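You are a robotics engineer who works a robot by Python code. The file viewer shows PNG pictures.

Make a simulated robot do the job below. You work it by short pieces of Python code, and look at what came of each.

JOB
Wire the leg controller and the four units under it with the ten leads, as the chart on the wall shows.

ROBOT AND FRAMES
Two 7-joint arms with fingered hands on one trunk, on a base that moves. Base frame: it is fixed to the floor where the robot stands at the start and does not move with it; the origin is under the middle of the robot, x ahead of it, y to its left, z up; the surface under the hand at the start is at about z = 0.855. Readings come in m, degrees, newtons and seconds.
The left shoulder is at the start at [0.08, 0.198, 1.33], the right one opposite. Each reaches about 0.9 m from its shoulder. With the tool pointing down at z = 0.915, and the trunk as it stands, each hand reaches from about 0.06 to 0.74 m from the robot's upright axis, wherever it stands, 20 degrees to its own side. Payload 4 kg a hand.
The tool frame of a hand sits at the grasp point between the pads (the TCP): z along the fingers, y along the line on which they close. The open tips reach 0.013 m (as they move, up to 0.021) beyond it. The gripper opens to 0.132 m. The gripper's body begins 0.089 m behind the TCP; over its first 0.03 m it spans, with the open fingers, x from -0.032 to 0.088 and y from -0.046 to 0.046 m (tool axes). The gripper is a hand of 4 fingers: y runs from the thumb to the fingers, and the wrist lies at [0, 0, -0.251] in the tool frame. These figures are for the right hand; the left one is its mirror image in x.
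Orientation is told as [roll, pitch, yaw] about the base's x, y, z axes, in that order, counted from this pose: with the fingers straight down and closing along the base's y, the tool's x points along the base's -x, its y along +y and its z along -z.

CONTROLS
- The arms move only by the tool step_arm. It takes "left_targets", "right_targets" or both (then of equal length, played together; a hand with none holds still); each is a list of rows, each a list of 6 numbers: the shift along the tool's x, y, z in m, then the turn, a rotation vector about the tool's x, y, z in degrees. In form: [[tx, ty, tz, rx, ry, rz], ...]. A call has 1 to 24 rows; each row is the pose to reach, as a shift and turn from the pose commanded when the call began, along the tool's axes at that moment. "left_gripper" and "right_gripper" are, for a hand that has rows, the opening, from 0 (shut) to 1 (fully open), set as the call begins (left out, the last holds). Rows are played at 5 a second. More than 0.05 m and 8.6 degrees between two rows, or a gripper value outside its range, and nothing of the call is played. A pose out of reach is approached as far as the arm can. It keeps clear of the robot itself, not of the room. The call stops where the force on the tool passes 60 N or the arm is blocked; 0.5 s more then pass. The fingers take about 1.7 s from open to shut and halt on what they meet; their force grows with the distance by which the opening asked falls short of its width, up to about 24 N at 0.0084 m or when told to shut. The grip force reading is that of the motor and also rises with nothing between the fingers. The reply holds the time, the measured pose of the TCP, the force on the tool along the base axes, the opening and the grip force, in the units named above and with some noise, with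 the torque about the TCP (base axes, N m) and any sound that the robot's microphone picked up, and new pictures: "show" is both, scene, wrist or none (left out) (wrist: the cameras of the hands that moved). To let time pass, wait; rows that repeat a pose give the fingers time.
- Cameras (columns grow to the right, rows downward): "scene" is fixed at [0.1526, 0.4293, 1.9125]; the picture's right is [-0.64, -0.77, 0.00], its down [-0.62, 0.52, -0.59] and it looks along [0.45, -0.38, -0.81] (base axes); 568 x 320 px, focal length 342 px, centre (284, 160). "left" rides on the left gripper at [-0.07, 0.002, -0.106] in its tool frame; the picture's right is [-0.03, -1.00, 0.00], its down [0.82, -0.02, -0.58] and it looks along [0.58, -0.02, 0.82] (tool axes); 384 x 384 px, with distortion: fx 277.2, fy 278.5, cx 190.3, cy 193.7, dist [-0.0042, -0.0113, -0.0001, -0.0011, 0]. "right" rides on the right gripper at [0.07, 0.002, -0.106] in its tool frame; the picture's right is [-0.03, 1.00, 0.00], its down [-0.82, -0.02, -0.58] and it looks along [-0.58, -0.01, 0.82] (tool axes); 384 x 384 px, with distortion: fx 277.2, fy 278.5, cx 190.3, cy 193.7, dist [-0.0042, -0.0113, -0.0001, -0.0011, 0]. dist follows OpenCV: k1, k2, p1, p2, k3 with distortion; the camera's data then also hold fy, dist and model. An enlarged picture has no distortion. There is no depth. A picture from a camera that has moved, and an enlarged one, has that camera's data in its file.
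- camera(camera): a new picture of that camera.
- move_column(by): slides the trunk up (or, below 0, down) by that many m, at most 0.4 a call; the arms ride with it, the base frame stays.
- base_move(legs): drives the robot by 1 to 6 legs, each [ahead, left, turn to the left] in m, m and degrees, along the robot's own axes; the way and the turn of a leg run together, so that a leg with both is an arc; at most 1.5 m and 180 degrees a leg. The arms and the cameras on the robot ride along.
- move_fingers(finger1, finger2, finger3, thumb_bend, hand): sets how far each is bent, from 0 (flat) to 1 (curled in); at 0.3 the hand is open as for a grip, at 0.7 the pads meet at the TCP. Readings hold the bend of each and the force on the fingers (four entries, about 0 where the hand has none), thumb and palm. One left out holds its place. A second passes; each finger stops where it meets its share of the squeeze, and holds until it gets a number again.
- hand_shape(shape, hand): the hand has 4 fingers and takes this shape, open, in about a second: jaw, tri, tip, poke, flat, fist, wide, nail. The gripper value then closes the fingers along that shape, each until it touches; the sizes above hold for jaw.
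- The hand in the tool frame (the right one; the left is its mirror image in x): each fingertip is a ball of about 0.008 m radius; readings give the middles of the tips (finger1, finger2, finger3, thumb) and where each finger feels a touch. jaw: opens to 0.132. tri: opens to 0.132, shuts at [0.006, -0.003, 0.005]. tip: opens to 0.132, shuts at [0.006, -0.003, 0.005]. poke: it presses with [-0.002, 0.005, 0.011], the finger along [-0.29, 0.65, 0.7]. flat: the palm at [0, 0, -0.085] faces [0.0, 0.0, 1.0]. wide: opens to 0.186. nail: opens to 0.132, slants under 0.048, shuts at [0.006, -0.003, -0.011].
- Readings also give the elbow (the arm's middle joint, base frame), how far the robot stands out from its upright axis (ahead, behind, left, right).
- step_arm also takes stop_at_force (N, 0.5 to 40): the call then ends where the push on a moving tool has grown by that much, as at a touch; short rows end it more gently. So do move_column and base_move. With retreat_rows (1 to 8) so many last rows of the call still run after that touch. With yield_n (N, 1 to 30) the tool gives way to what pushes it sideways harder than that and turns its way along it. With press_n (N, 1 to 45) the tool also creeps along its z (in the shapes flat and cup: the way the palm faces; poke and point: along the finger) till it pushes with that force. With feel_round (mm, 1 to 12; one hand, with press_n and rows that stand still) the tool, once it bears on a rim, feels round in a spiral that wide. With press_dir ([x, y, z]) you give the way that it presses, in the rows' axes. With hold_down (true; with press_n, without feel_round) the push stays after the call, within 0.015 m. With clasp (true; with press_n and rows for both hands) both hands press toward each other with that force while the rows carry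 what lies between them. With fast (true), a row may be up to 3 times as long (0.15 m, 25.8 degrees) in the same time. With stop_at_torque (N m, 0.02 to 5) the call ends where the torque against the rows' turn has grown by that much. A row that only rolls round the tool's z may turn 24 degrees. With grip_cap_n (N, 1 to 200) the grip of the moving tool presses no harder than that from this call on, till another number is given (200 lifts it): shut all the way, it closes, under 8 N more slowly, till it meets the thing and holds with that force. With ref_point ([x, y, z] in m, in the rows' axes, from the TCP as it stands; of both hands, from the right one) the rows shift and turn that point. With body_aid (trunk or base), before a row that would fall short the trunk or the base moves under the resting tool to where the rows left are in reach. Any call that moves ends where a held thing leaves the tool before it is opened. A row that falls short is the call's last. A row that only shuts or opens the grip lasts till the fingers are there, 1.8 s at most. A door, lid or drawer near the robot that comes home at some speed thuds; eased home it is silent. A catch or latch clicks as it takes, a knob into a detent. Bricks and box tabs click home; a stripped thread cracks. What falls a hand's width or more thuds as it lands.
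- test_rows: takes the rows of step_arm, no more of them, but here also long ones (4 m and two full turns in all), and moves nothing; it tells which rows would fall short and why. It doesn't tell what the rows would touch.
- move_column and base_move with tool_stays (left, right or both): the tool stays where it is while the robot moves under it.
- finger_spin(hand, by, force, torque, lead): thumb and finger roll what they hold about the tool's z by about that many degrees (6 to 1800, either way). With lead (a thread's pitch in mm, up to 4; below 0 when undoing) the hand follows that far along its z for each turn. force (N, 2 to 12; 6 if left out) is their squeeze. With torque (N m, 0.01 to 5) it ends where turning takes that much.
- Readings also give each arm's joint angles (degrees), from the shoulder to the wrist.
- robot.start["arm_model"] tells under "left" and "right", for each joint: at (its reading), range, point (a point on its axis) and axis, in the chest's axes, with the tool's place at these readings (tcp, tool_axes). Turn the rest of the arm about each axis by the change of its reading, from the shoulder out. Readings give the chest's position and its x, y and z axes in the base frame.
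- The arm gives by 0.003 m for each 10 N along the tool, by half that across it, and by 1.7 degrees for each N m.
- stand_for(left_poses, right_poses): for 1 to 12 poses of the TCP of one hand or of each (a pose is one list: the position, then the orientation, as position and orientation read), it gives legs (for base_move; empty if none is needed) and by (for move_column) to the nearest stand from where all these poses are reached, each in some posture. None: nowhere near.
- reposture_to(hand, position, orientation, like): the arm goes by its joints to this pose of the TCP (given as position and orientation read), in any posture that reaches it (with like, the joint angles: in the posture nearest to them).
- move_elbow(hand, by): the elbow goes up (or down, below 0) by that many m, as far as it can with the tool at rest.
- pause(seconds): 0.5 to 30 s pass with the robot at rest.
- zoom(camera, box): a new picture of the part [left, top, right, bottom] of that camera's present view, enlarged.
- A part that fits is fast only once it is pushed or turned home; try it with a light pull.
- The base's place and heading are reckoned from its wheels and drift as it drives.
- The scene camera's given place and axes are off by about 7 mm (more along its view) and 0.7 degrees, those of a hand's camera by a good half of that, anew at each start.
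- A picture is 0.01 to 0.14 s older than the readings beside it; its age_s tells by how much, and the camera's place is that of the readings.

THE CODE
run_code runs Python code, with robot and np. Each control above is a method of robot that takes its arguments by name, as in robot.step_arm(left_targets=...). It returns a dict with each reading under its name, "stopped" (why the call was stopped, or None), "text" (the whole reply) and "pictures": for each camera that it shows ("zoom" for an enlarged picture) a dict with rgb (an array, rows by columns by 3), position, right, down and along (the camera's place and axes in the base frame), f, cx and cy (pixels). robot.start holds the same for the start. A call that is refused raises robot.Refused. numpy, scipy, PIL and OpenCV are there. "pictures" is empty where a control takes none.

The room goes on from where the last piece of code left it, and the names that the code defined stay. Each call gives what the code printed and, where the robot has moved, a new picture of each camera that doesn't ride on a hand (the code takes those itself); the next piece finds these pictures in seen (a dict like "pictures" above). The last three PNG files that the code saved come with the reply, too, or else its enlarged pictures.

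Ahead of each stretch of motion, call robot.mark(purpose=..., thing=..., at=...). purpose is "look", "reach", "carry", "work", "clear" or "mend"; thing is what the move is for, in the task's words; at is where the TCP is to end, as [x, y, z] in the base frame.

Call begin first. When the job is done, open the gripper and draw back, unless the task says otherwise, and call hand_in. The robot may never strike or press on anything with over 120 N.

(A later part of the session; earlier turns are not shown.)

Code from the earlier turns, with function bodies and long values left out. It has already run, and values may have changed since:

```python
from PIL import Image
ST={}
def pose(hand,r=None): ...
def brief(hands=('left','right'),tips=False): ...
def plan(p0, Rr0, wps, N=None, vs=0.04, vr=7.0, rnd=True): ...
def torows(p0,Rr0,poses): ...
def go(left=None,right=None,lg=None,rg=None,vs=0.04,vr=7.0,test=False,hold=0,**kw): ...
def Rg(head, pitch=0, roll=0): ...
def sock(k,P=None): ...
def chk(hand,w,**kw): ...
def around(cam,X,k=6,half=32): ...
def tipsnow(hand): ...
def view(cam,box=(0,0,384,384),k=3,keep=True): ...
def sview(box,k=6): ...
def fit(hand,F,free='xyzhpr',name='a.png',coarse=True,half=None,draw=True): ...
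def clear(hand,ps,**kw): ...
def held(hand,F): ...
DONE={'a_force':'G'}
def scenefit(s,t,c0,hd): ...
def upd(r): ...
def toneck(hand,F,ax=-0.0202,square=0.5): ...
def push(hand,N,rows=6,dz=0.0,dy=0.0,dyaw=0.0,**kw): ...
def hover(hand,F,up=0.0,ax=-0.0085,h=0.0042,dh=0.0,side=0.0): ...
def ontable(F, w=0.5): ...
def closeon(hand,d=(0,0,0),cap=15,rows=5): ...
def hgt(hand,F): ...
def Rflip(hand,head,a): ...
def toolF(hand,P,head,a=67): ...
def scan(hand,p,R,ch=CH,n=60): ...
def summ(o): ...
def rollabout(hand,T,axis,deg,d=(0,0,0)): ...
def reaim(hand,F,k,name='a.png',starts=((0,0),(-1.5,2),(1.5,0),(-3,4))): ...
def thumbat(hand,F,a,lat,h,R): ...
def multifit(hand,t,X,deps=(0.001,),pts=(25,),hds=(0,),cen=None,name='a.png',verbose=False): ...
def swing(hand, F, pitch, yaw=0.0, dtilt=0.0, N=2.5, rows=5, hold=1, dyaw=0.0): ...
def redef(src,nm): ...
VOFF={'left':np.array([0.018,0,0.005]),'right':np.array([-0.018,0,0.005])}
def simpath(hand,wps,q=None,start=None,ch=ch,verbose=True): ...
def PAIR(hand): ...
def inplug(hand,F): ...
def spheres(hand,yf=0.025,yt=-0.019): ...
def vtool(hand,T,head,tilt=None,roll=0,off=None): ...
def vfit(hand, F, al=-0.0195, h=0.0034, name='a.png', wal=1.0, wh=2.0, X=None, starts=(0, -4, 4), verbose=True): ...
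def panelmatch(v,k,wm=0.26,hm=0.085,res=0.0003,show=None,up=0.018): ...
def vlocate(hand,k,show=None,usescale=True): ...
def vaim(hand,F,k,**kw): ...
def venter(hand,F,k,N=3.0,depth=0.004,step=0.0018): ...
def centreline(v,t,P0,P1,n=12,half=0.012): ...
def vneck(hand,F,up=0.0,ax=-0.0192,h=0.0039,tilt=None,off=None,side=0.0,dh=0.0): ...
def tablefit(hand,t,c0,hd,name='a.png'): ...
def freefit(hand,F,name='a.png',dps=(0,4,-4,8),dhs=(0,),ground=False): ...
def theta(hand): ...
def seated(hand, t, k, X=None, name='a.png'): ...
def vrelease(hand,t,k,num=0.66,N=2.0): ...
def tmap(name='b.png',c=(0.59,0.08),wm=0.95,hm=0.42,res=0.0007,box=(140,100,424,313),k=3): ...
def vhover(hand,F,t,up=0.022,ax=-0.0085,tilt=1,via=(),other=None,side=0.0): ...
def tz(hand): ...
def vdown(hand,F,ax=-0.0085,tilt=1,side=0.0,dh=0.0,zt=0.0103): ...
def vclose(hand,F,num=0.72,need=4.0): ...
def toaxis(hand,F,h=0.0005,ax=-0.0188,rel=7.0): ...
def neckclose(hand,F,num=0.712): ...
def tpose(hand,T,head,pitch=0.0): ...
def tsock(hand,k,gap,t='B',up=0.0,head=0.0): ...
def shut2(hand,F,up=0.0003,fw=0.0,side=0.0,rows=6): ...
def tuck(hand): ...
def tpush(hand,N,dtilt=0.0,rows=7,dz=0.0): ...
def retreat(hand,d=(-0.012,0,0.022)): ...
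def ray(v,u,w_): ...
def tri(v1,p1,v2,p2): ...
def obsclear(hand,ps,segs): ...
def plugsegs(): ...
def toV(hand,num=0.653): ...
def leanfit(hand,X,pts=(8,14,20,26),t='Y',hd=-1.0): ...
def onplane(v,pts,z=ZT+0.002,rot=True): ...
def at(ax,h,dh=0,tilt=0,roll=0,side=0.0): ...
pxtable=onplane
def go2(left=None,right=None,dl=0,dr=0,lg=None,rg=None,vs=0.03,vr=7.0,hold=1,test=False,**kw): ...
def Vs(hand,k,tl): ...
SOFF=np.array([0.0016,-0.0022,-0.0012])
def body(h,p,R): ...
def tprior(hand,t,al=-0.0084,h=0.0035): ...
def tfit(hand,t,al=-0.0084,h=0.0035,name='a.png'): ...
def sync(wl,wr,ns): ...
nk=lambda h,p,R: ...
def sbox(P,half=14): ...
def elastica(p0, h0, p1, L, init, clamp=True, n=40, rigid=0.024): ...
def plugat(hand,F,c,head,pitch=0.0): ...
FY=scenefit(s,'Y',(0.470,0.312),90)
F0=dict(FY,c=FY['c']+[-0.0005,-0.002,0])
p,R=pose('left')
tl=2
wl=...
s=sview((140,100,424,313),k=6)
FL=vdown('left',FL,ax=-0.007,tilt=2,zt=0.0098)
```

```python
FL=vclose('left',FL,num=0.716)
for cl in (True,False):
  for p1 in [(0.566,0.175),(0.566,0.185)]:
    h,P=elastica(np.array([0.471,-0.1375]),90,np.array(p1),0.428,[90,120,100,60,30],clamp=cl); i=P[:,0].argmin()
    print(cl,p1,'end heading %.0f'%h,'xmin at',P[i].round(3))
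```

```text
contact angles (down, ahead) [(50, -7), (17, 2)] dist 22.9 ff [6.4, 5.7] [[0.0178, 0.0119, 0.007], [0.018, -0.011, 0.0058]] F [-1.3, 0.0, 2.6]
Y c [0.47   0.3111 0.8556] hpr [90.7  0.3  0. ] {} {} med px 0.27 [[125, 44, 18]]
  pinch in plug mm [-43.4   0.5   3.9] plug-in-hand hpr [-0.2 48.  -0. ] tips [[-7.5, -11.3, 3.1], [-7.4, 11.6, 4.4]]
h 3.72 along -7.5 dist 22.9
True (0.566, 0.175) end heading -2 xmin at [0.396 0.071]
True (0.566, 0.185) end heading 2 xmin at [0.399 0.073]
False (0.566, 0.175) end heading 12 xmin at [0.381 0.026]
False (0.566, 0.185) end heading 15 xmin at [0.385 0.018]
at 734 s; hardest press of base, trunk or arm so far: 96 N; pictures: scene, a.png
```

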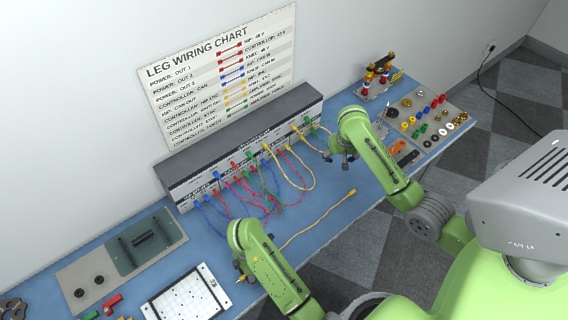

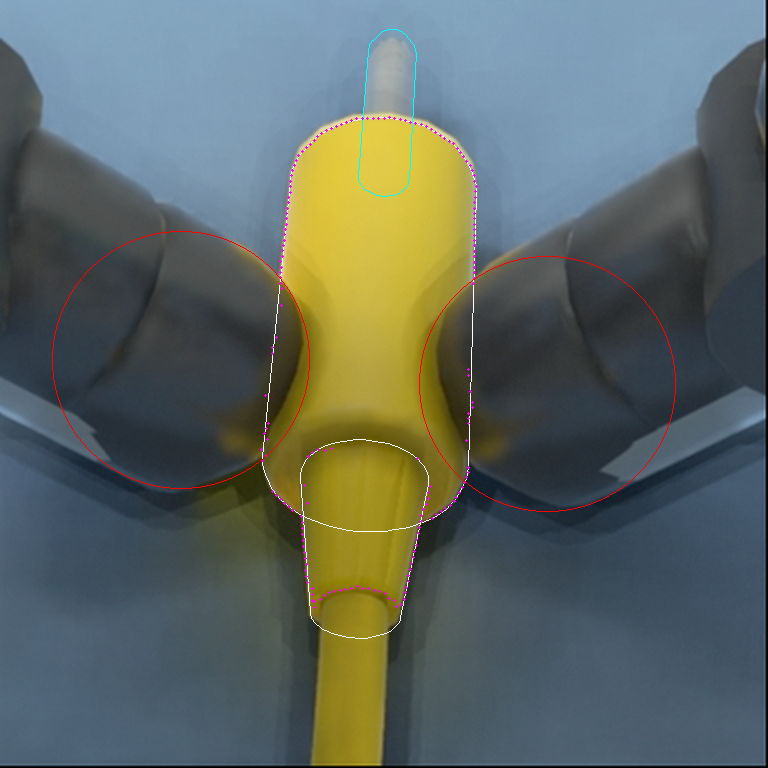

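```python
c0=held('left',FL)['c']
w=[plugat('left',FL,c0+[0.002,-0.001,0.010],85,None),plugat('left',FL,[0.505,0.262,0.874],55,None),plugat('left',FL,[0.528,0.21,0.874],28,None),plugat('left',FL,[0.541,0.181,0.872],12,None)]
chk('left',w); go(left=w,test=True)
robot.mark(purpose='carry',thing='yellow plug onto a cable, to take it by the neck',at=w[-1][0].tolist())
go(left=w,vs=0.016,vr=7,hold=1); brief(('left',),tips=True)
FL=fit('left',held('left',FL),free='xyzhp',coarse=True); print(hgt('left',FL))
v=view('left',(0,0,384,384),k=3,keep=False); Image.fromarray(v['rgb']).rotate(180).save('b.png')
s=sview((140,100,424,313),k=6); tmap('c.png',k=6,res=0.0006,wm=0.8,hm=0.48,c=(0.57,0.05))
```

```text
left clearance mm {'table': (4.2, 'f2_0')}
12 rows: every row is in reach
left fingertips at the last pose, as now bent (base frame): [[0.519, 0.072, 0.892], [0.536, 0.167, 0.874], [0.531, 0.19, 0.875], [0.476, 0.27, 0.894]]
t 736.6 stopped: None
  left [0.5161 0.1754 0.8804] [0.1, 2.3, -168.1] F [0.0, -0.1, 0.1] open 0.1876 grip 4.8 ff [0.0, 4.4, 4.7, 0.0, 0.0, 0.0] q [ -13.  -17.   71.   57.   53. -140.  -11.]
    tips [[-0.0176, 0.1024, -0.0122], [0.0178, 0.013, 0.007], [0.018, -0.011, 0.0058], [-0.0189, -0.1015, -0.0142]] [0.02, 0.67, 0.68, 0.0]
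   ["left joints allow a turn about the tool's z of: [180.0, -190.0]", 'hardest press of base, trunk or arm so far: 96 N', 'stops so far: 2']
Y c [0.5417 0.1798 0.8704] hpr [11.6  0.4 -0.3] {} {} med px 0.30 [[129, 40, 19]]
  pinch in plug mm [-43.7   0.6   4.6] plug-in-hand hpr [-0.5 48.1  0.2] tips [[-7.8, -12.1, 3.7], [-7.7, 11.9, 5.0]]
h 4.34 along -7.7 dist 24.0
at 737 s; hardest press of base, trunk or arm so far: 96 N; pictures: scene, a.png, b.png, c.png
```

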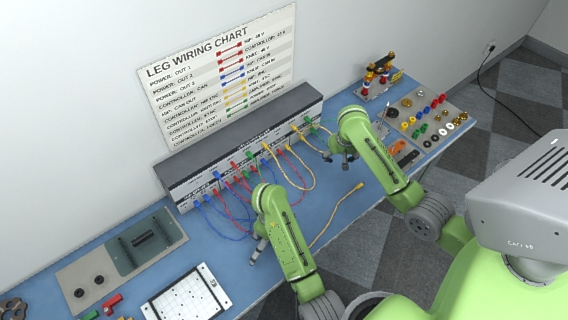

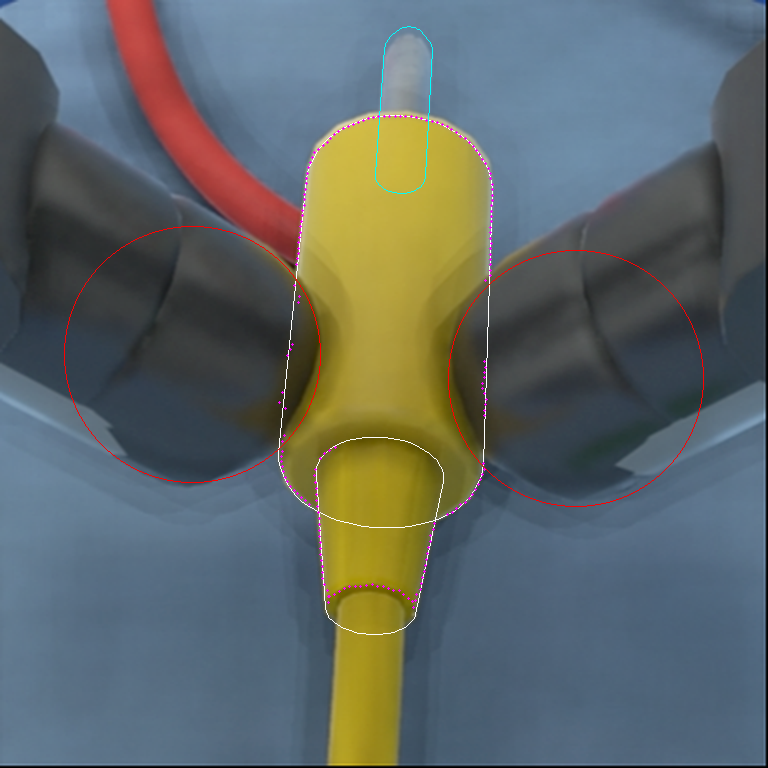

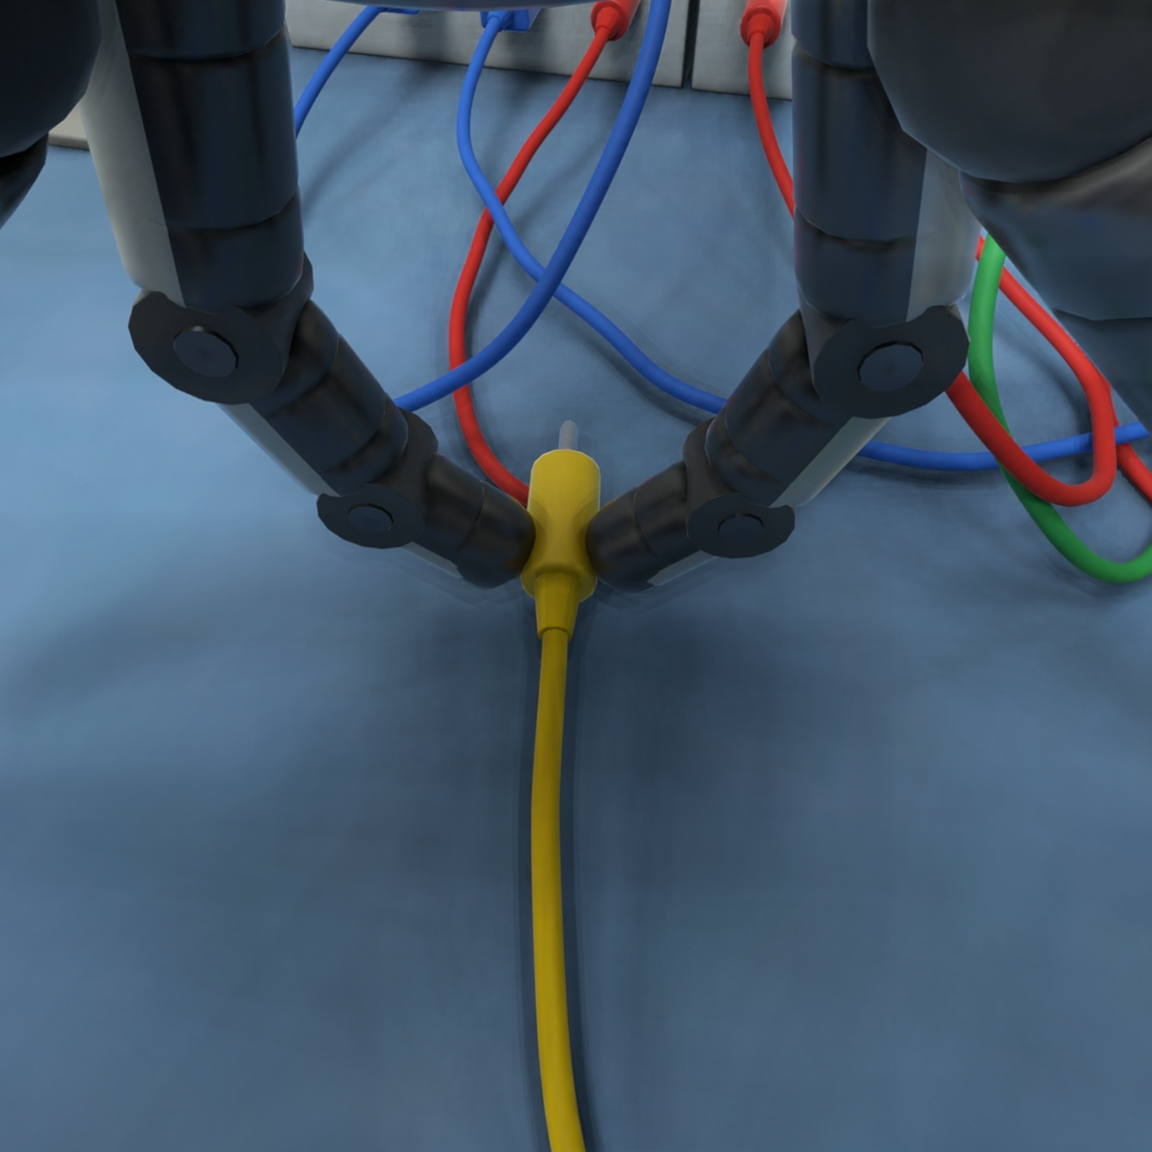

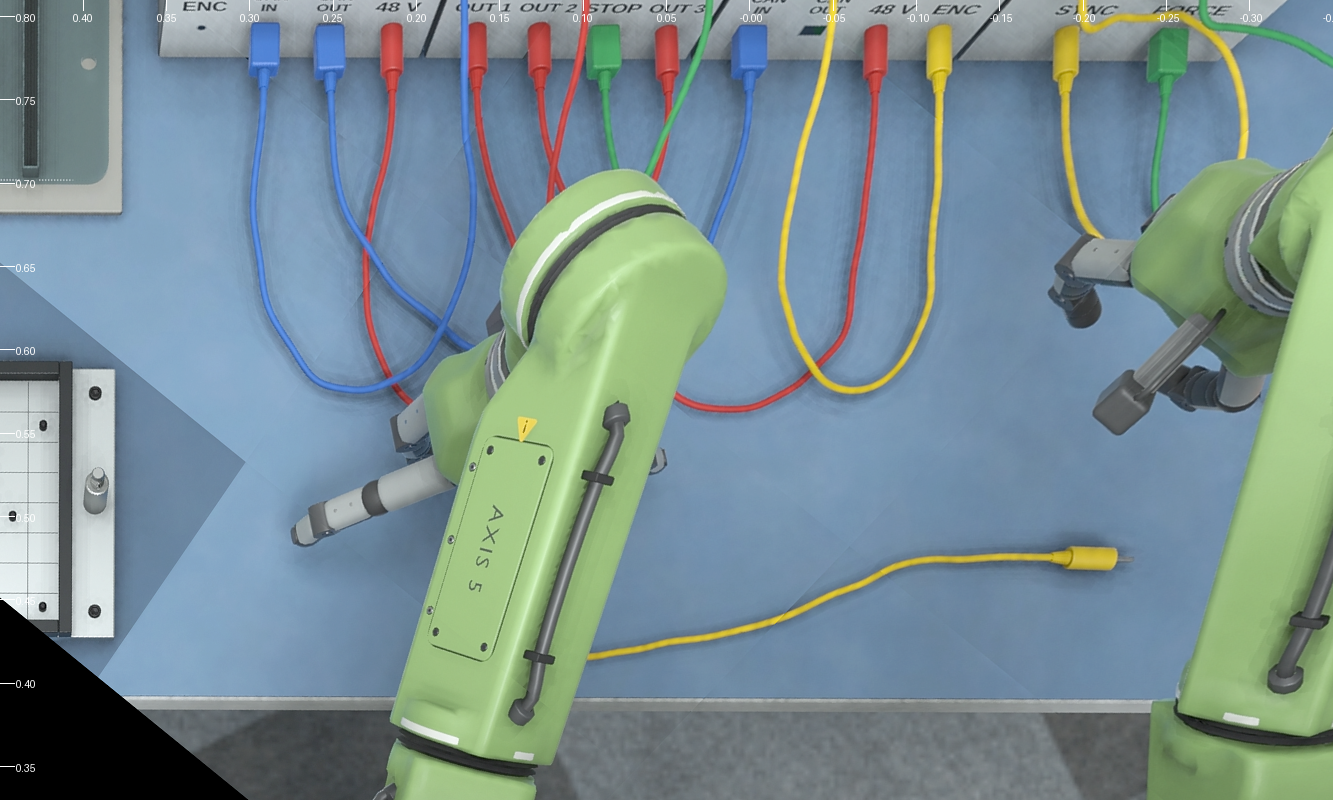

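```python
print(pxtable(v,[(462,400),(472,435),(492,468),(520,492)],z=0.8513).round(4))
XC=np.array([0.5617,0.177]); hd=14; cc=np.r_[XC+0.0048*np.array([np.cos(np.radians(hd)),np.sin(np.radians(hd))]),0.8605]
w=[plugat('left',FL,cc+[-0.005,0,0.008],13,None),plugat('left',FL,cc+[0,0,0.003],hd,None),plugat('left',FL,cc,hd,None)]
go(left=w,vs=0.008,vr=6,hold=1); print(tz('left'),ST['left_contact_force'],ST['left_finger forces'])
FL=fit('left',held('left',FL),free='xyzhp',coarse=True); print(hgt('left',FL))
v=view('left',(0,0,384,384),k=3,keep=False); Image.fromarray(v['rgb']).rotate(180).save('b.png')
```

```text
[[0.5901 0.217  0.8513]
 [0.5793 0.211  0.8513]
 [0.5704 0.2034 0.8513]
 [0.5649 0.1954 0.8513]]
[15.4 16.7] [-0.5, -0.6, 0.0] [0.0, 4.5, 4.6, 0.0, 0.0, 0.0]
Y c [0.5655 0.1771 0.8627] hpr [14.2 -0.9 -0. ] {} {} med px 0.23 [[129, 42, 19]]
  pinch in plug mm [-42.8   0.8   2.8] plug-in-hand hpr [-0.3 47.  -0. ] tips [[-6.9, -12.0, 2.6], [-6.8, 11.9, 3.9]]
h 3.25 along -6.8 dist 24.0
at 738 s; hardest press of base, trunk or arm so far: 96 N; pictures: scene, a.png, b.png
```

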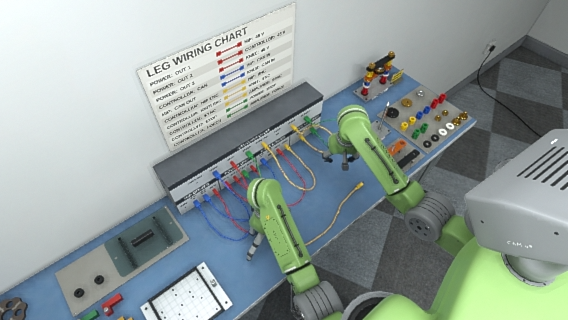

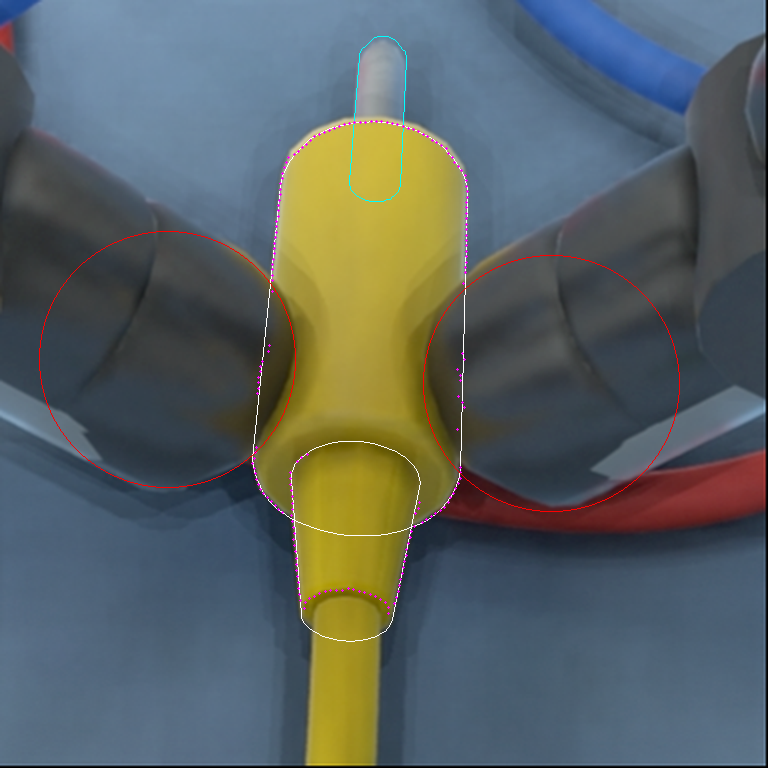

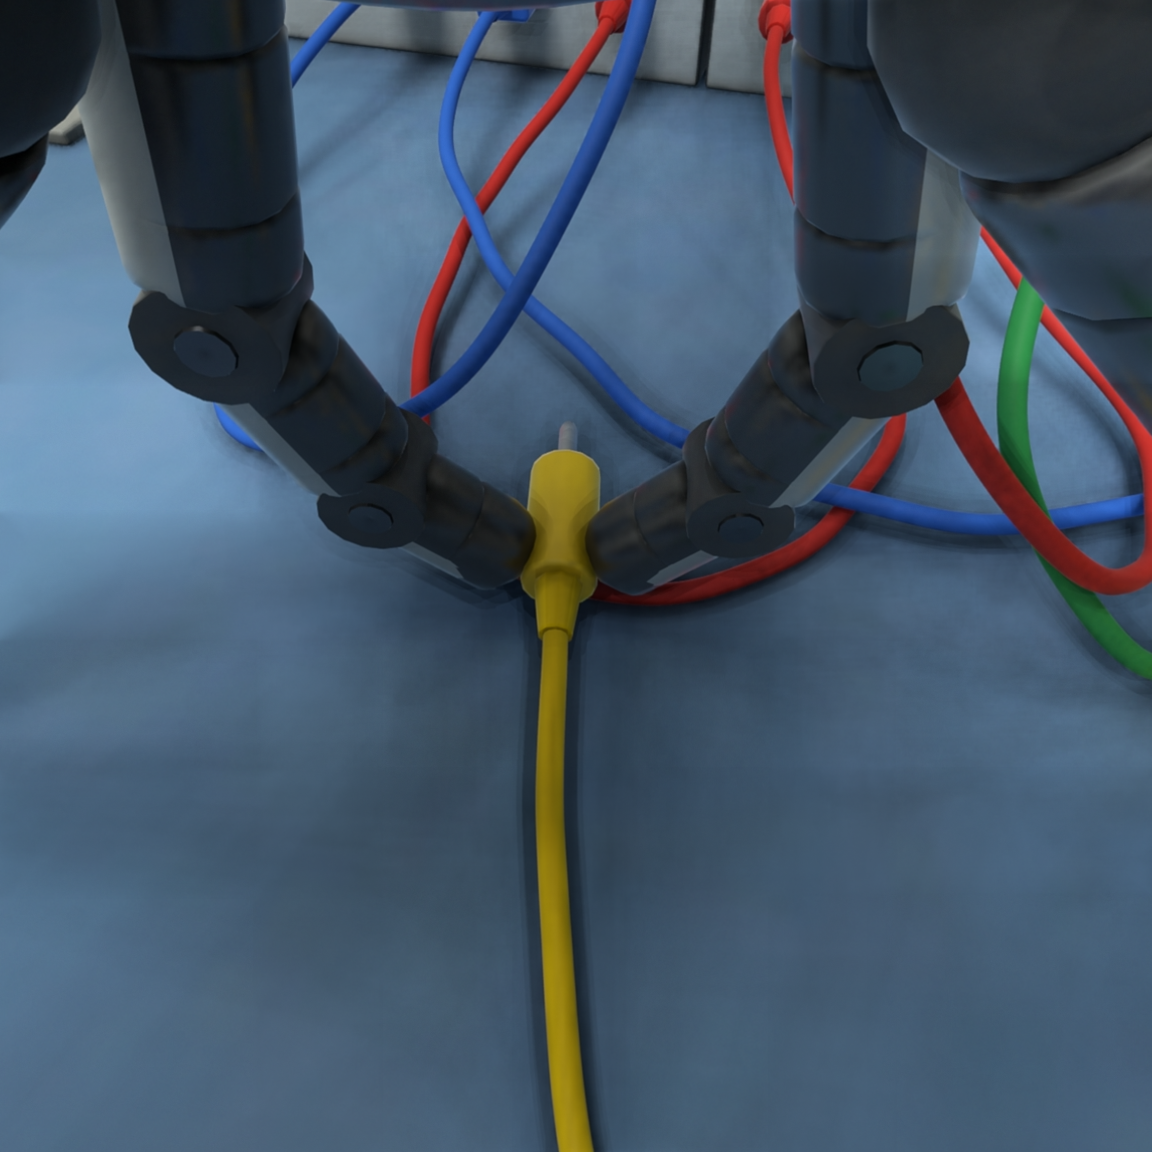

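```python
c0=held('left',FL)['c']; a_=Rg(14)[:,0]
w=[plugat('left',FL,c0+a_*0.001+[0,0,-0.002],14,None)]
upd(robot.step_arm(left_targets=torows(*pose('left'),w*2))); print(tz('left'),ST['left_contact_force'],ST['left_finger forces'])
FL=held('left',FL)
robot.mark(purpose='reach',thing='yellow plug, by its neck',at=list(ST['left_position']))
upd(robot.move_fingers(finger2=0.662,finger3=0.662,hand='left')); print(ST['left_fingertips'][1:3],ST.get('left_touch'))
FL=freefit('left',FL,dps=(0,-6,6,-12),dhs=(0,8))
z=robot.zoom(camera='scene',box=[95,180,215,290]); Image.fromarray(z['pictures']['zoom']['rgb']).save('b.png')
tmap('c.png',k=6,res=0.0004,wm=0.36,hm=0.3,c=(0.72,0.42))
```

```text
[13.  14.2] [0.6, 0.1, 1.6] [0.0, 4.5, 5.1, 0.1, 0.0, 0.0]
[[0.0179, 0.0142, 0.0075], [0.0184, -0.0111, 0.0069]] [None, [0.0183, 0.0076, 0.0086], [0.019, -0.0051, 0.0088], None]
Y [0.5661 0.1759 0.8608] hp [15.5  0.7] [[144, 42, 18]] px 0.17 tips [[-7.4, -12.7, 1.8], [-6.4, 12.6, 2.4]] front edge 4.5 neck 10.6 mm over table
at 740 s; hardest press of base, trunk or arm so far: 96 N; pictures: scene, a.png, b.png, c.png
```

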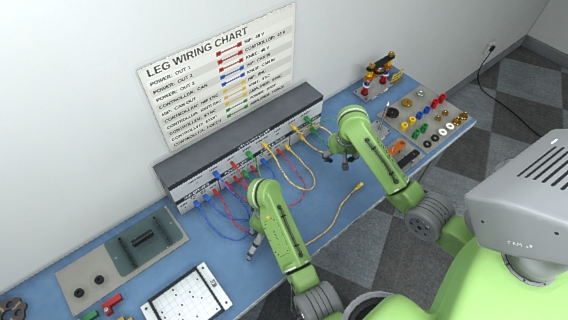

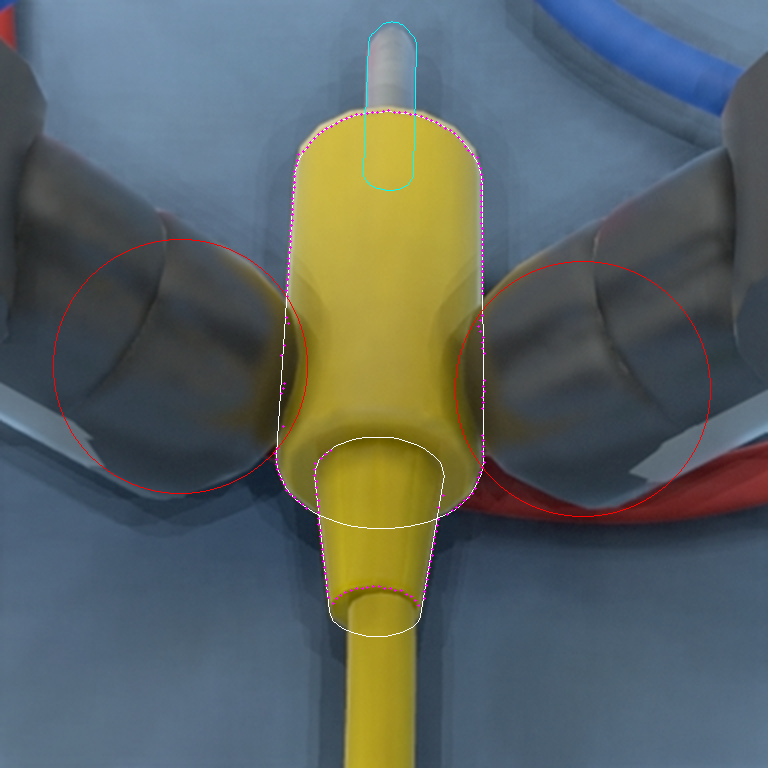

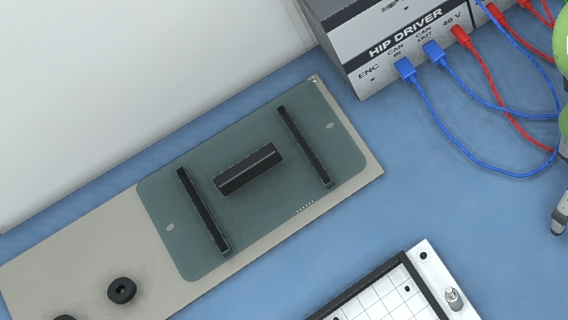

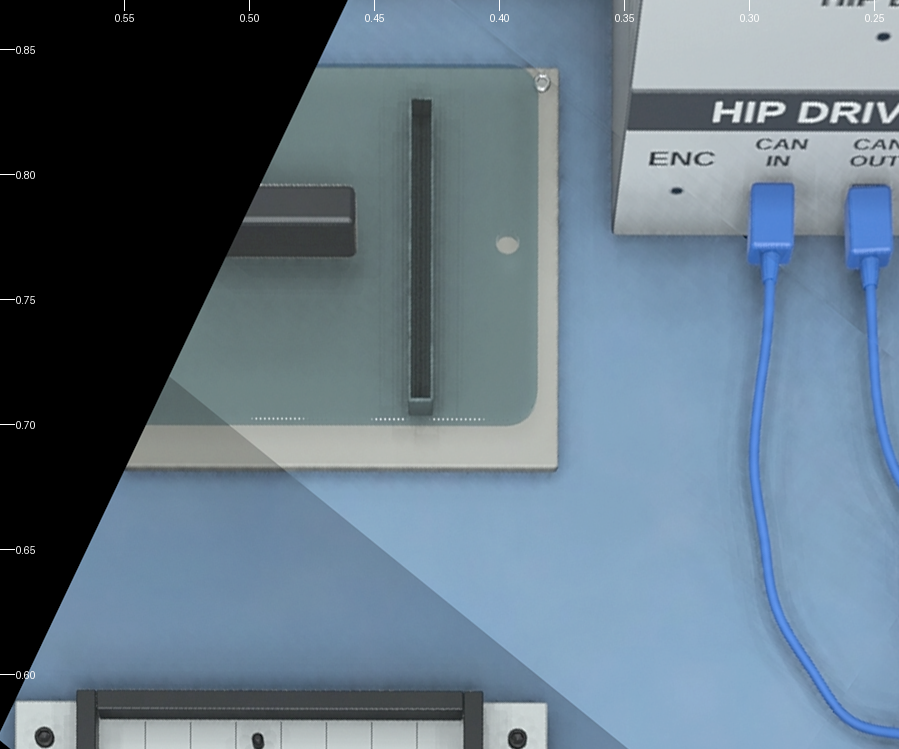

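```python
upd(robot.move_fingers(finger2=0.655,finger3=0.655,hand='left')); print(ST['left_fingertips'][1:3],ST.get('left_touch'),ST['left_finger forces'],tz('left'))
FL=freefit('left',FL,dps=(0,-6,6,-12),dhs=(0,8))
off=np.array(ST['left_fingertips'])[[1,2]].mean(0)
for tl in (4,7):
    w=[vtool('left',[0.56,0.19,0.93],25,tl,off=off),vtool('left',[0.63,0.31,0.93],15,tl,off=off),vtool('left',sock('h_enc')+SOFF+[-0.075,0,0.004],0,tl,off=off),vtool('left',sock('h_enc')+SOFF+[-0.030,0,0.001],0,tl,off=off)]
    print(tl); go(left=w,test=True); chk('left',w); print({k:v for k,v in obsclear('left',[w[-1]],plugsegs()).items() if v[0]<25})
```

```text
[[0.0185, 0.0172, 0.005], [0.0181, -0.0163, 0.0043]] None [0.1, 0.0, 0.1, 0.0, 0.1, 0.1] [15.  15.8]
Y [0.5663 0.177  0.8603] hp [14.6 -0.6] [[173, 44, 19]] px 0.26 tips [[-7.3, -16.9, 4.6], [-7.6, 16.6, 5.4]] front edge 3.7 neck 10.5 mm over table
4
9 rows: every row is in reach
left fingertips at the last pose, as now bent (base frame): [[0.711, 0.23, 0.894], [0.748, 0.315, 0.879], [0.749, 0.348, 0.879], [0.711, 0.433, 0.895]]
left clearance mm {'panel': (-0.6, 'box'), 'table': (11.9, 'f2_0')}
{'h_48_n': (23.4, 'f1_0'), 'h_canout': (24.2, 'f2_1'), 'h_canin': (-1.1, 'f2_0'), 'h_canin_n': (0.1, 'f2_0')}
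7
9 rows: every row is in reach
left fingertips at the last pose, as now bent (base frame): [[0.71, 0.23, 0.892], [0.748, 0.315, 0.879], [0.749, 0.348, 0.879], [0.71, 0.433, 0.893]]
left clearance mm {'panel': (6.0, 'box'), 'table': (12.0, 'f2_0')}
{'h_48_n': (23.2, 'f1_0'), 'h_canout': (24.5, 'f2_1'), 'h_canin': (-0.8, 'f2_0'), 'h_canin_n': (0.1, 'f2_0')}
at 741 s; hardest press of base, trunk or arm so far: 96 N; pictures: scene, a.png
```

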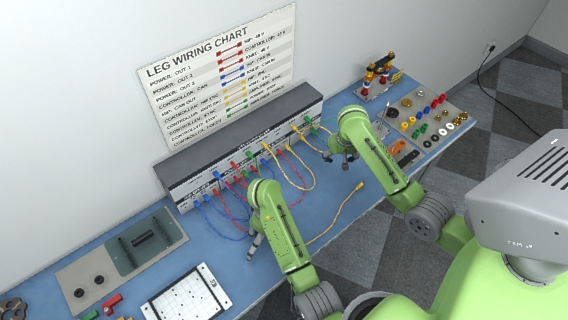

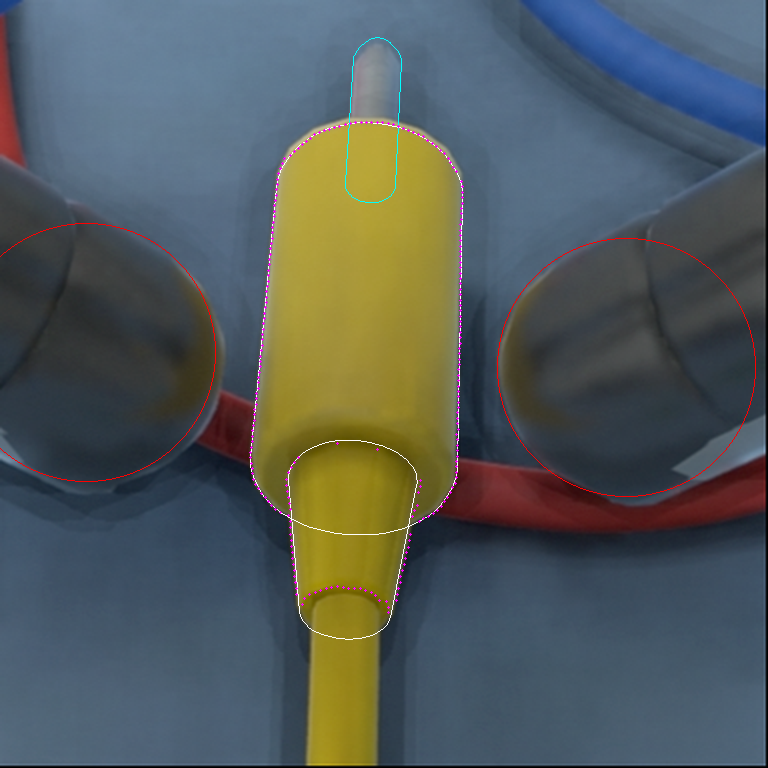

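```python
w=[vneck('left',FL,ax=-0.0135,h=0.005,tilt=5),vneck('left',FL,ax=-0.0182,h=0.002,tilt=8),vneck('left',FL,ax=-0.0188,h=0.0,tilt=8)]
upd(robot.step_arm(left_targets=torows(*pose('left'),w+[w[-1]]))); print(tz('left'),ST['left_contact_force'],ST.get('left_touch'))
FL=freefit('left',FL,dps=(0,-4,4))
```

```text
[ 9.4 10.1] [0.1, 0.0, 1.2] None
Y [0.5675 0.1801 0.8588] hp [14.6 -0.5] [[173, 62, 19]] px 0.31 tips [[-18.8, -16.4, 0.4], [-19.1, 17.1, 1.1]] front edge 2.3 neck 9.0 mm over table
at 742 s; hardest press of base, trunk or arm so far: 96 N; pictures: scene, a.png
```

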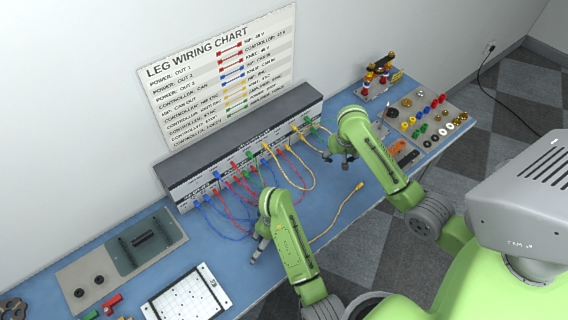

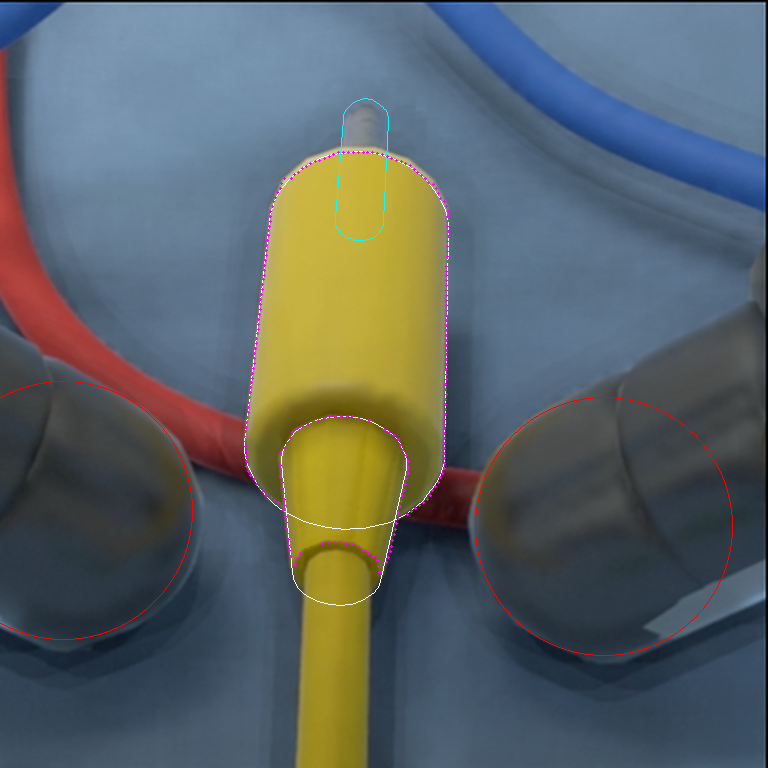

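```python
FL=neckclose('left',FL)
off=np.array(ST['left_fingertips'])[[1,2]].mean(0)
for ro in (0,-4,4):
    q=vtool('left',sock('h_enc')+SOFF+[-0.030,0,0.001],0,8,roll=ro,off=off)
    print(ro,{k:v for k,v in obsclear('left',[q],plugsegs()).items() if v[0]<25},clear('left',[q]),(q[0]+np.array(ST['left_fingertips'])@q[1].T).round(3)[[0,3]])
```

```text
contact angles (down, ahead) [(19, 14), (-3, 9)] dist 18.4 ff [6.9, 6.9] [[0.018, 0.0095, 0.0048], [0.0177, -0.0089, 0.0053]] [0.0, 0.5, 0.5]
  held Y hpr [14.2  0.5  0. ] [[131, 28, 13]] px 0.20 pinch in plug [-20.7   0.    1.3] dist 18.4 ff [6.9, 6.9]
0 {'h_48_n': (23.0, 'f1_0'), 'h_canin': (1.9, 'f2_0'), 'h_canin_n': (3.5, 'f2_0')} {'panel': (7.8, 'box'), 'table': (22.0, 'f3_0')} [[0.71  0.228 0.892]
 [0.709 0.432 0.894]]
-4 {'h_canin': (3.7, 'f2_0'), 'h_canin_n': (5.5, 'f2_0')} {'panel': (7.8, 'box'), 'table': (21.4, 'f3_0')} [[0.71  0.229 0.899]
 [0.709 0.432 0.887]]
4 {'h_48_n': (20.9, 'f1_0'), 'h_canin': (0.3, 'f2_0'), 'h_canin_n': (1.5, 'f2_0')} {'panel': (7.7, 'box'), 'table': (21.9, 'f2_0')} [[0.71  0.227 0.885]
 [0.709 0.43  0.901]]
at 743 s; hardest press of base, trunk or arm so far: 96 N; pictures: scene, a.png
```

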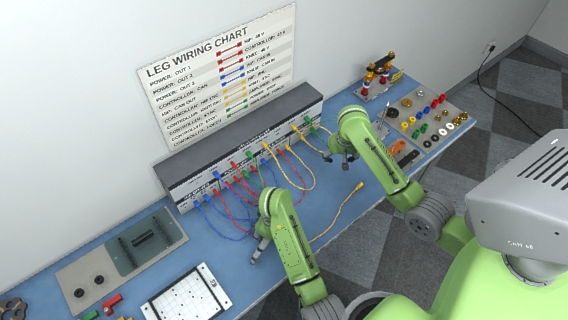

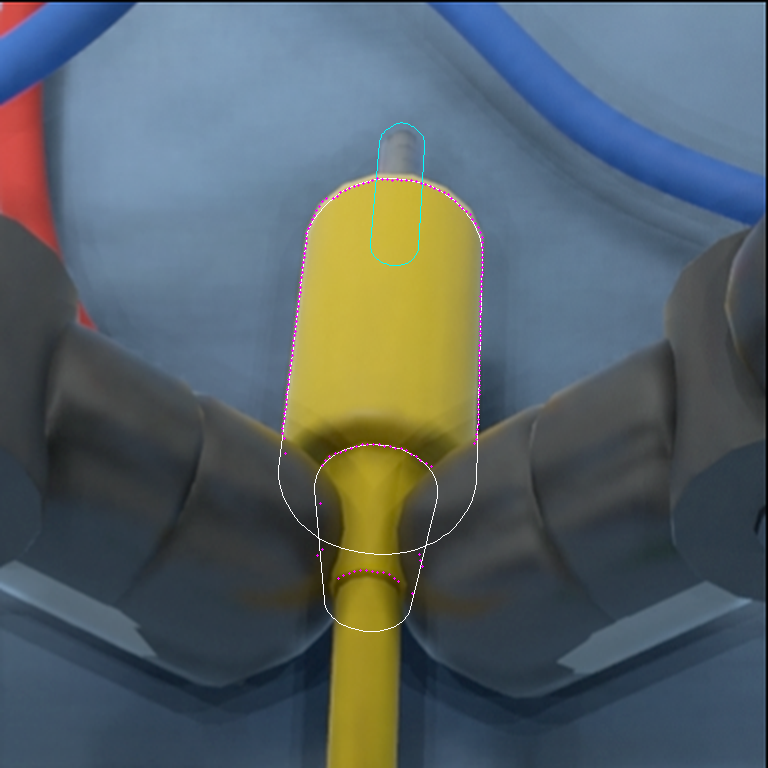

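```python
T0=tipsnow('left')[[1,2]].mean(0)
w=[vtool('left',T0+[-0.002,0,0.028],16,8,off=off),vtool('left',[0.553,0.225,0.922],26,8,off=off),vtool('left',[0.59,0.305,0.922],24,8,off=off),vtool('left',[0.655,0.329,0.905],6,8,roll=-1,off=off),vtool('left',sock('h_enc')+SOFF+[-0.075,0,0.004],0,8,roll=-2,off=off)]
chk('left',w); go(left=w,test=True)
robot.mark(purpose='carry',thing='yellow plug to HIP ENC',at=w[-1][0].tolist())
go(left=w,vs=0.02,vr=5,hold=1); brief(('left',),tips=True); print(theta('left'))
NK=dict(al=-0.0205,h=0.0012,wh=1.5,wal=3)
FL=vaim('left',FL,'h_enc',**NK)
v=view('left',(0,0,384,384),k=3,keep=False); Image.fromarray(v['rgb']).rotate(180).save('b.png')
s=sview((140,100,424,313),k=6); tmap('c.png',k=6,res=0.0006,wm=0.8,hm=0.48,c=(0.59,0.12))
```

```text
left clearance mm {'table': (6.2, 'f3_0'), 'peg': (16.3, 'th_0')}
9 rows: every row is in reach
left fingertips at the last pose, as now bent (base frame): [[0.665, 0.228, 0.899], [0.703, 0.32, 0.884], [0.703, 0.338, 0.883], [0.663, 0.431, 0.893]]
t 746.5 stopped: None
  left [0.6841 0.3307 0.8857] [1.9, 8.0, -179.7] F [-1.0, -0.1, 0.5] open 0.1876 grip 7.5 ff [0.0, 7.6, 7.6, 0.1, 0.0, 0.0] q [   8.   24.   40.   40.   44. -119.  -56.]
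    tips [[-0.0176, 0.1024, -0.0122], [0.018, 0.0095, 0.0048], [0.0177, -0.0089, 0.0053], [-0.0189, -0.1015, -0.0142]] [0.02, 0.7, 0.7, 0.0]
   ["left joints allow a turn about the tool's z of: [120.0, -240.0]", 'hardest press of base, trunk or arm so far: 96 N', 'stops so far: 2']
contact angles (down, ahead) [(2, 6), (-2, 8)] dist 18.4 ff [7.6, 7.6]
  h_enc match [2.14 0.71] scale -0.97% roll -0.16 cc 0.94 area 23 | seen ([2.08, 0.39], np.float64(4.7), np.float64(4.5)) -> off map (x,y,z) [ 1.68 -2.05 -1.37]
  held Y hpr [0.9 0.3 0. ] [[125, 26, 15]] px 0.24 pinch in plug [-20.6   0.1   0.9] dist 18.4 ff [7.6, 7.6]
  tip rel (in,left,up) [-27.76   0.78   3.47]
at 747 s; hardest press of base, trunk or arm so far: 96 N; pictures: scene, a.png, b.png, c.png
```

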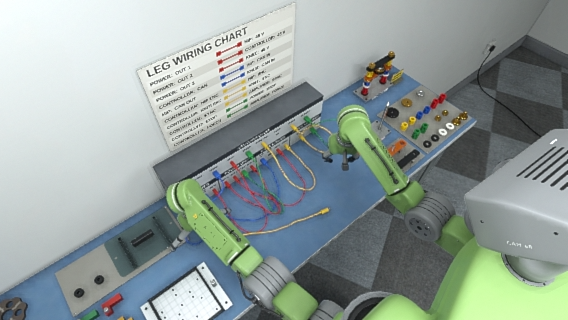

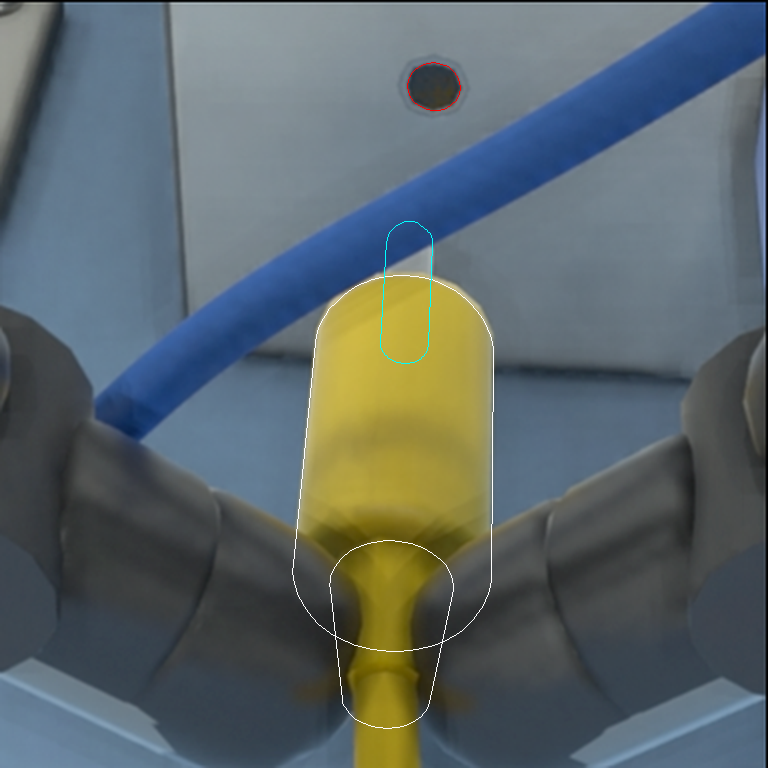

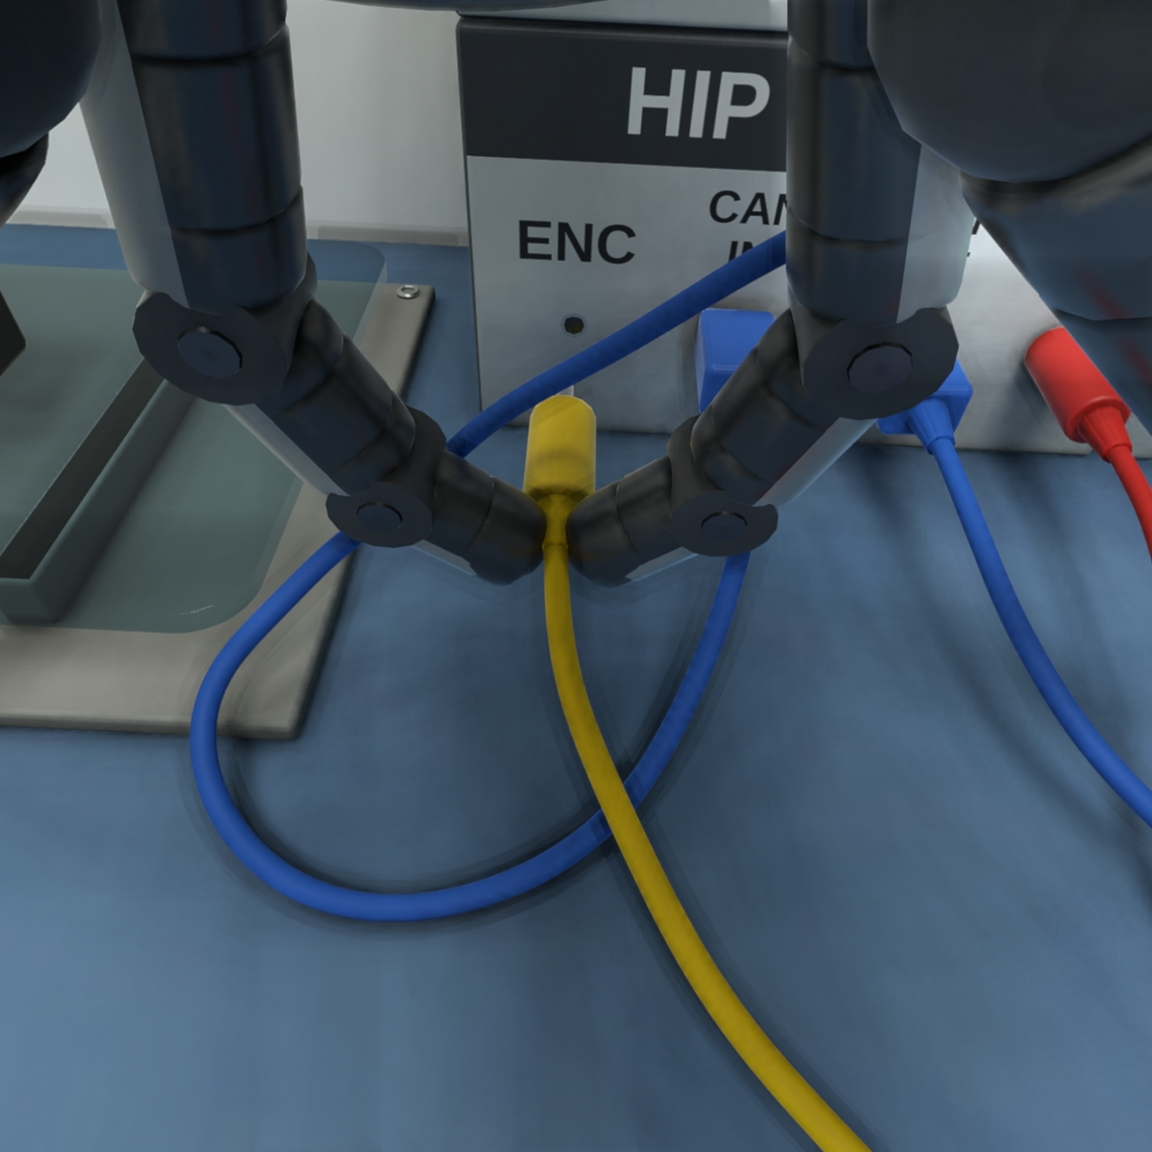

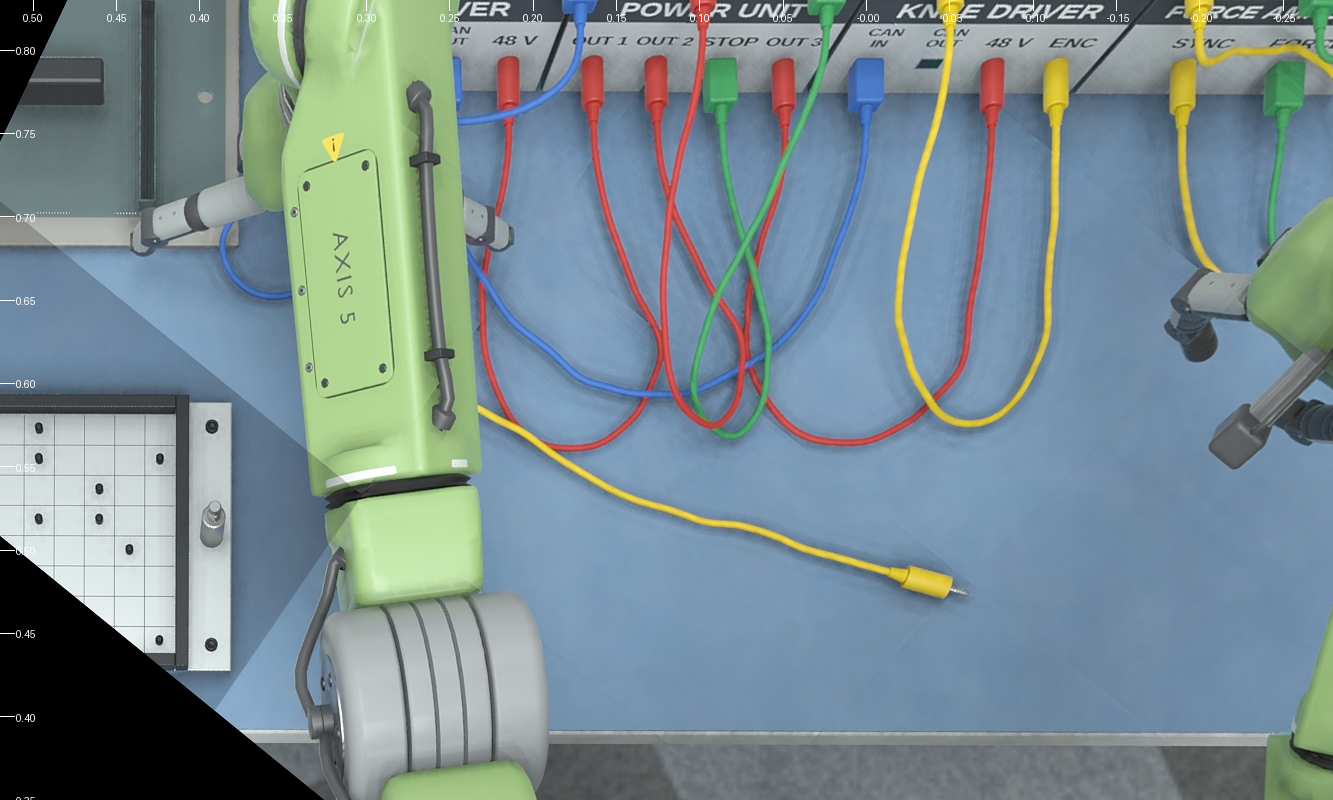

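```python
v=around('left',FL['c']+[0.012,0,0.004],k=6,half=31); im=np.array(Image.fromarray(v['rgb']).rotate(180)); print(im.shape)
v2=view('left',(100,150,290,300),k=6,keep=False); im2=np.array(Image.fromarray(v2['rgb']).rotate(180)).astype(float); print(im2.shape,v2['f'])
Image.fromarray(im2.astype(np.uint8)).save('a.png')
import cv2
b=im2[...,2]-0.5*(im2[...,0]+im2[...,1]); m=(b>48)&(im2[...,0]<75)
m=cv2.morphologyEx(m.astype(np.uint8),cv2.MORPH_CLOSE,np.ones((5,5),np.uint8))
dt=cv2.distanceTransform(m,cv2.DIST_L2,cv2.DIST_MASK_PRECISE); Image.fromarray(m*255).save('b.png')
H_,W_=m.shape
for x in range(330,1000,50):
    col=dt[:int(H_*0.68),x]; y=col.argmax(); wpx=2*col[y]
    if wpx<20: continue
    o,d=ray(v2,W_-x,H_-y); d=d/np.linalg.norm(d); ca=d@np.array(v2['along']); rng=v2['f']*0.0044/wpx/ca
    P=o+d*rng; print(x,y,'w %.1f'%wpx,P.round(4),'in plug',((P-FL['c'])@FL['G']*1000).round(1))
```

```text
(384, 384, 3)
(900, 1140, 3) 1663.1999999999998
380 365 w 46.9 [0.7297 0.3475 0.8832] in plug [ 6.9 16.9  0.7]
430 327 w 46.9 [0.7324 0.343  0.8858] in plug [ 9.5 12.3  3.3]
480 293 w 47.7 [0.7326 0.3383 0.8898] in plug [9.6 7.6 7.3]
530 264 w 48.3 [0.733  0.3337 0.8929] in plug [10.   3.  10.5]
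580 238 w 49.4 [0.732  0.3292 0.8966] in plug [ 9.  -1.4 14.1]
630 210 w 50.1 [0.7321 0.3249 0.8996] in plug [ 9.  -5.7 17.2]
680 182 w 51.0 [0.7318 0.3207 0.9028] in plug [ 8.7 -9.9 20.4]
730 153 w 51.6 [0.7322 0.3167 0.9056] in plug [  9.  -14.   23.2]
780 122 w 52.2 [0.7329 0.3127 0.9083] in plug [  9.6 -17.9  25.9]
830 93 w 55.6 [0.7267 0.3097 0.9145] in plug [  3.4 -20.8  32.1]
880 157 w 82.4 [0.6845 0.3124 0.9334] in plug [-38.6 -17.5  51.2]
930 151 w 67.2 [0.703  0.3059 0.9234] in plug [-20.2 -24.3  41.1]
980 20 w 28.0 [0.8564 0.27   0.8591] in plug [132.3 -62.5 -23.9]
at 747 s; hardest press of base, trunk or arm so far: 96 N; pictures: a.png, b.png
```

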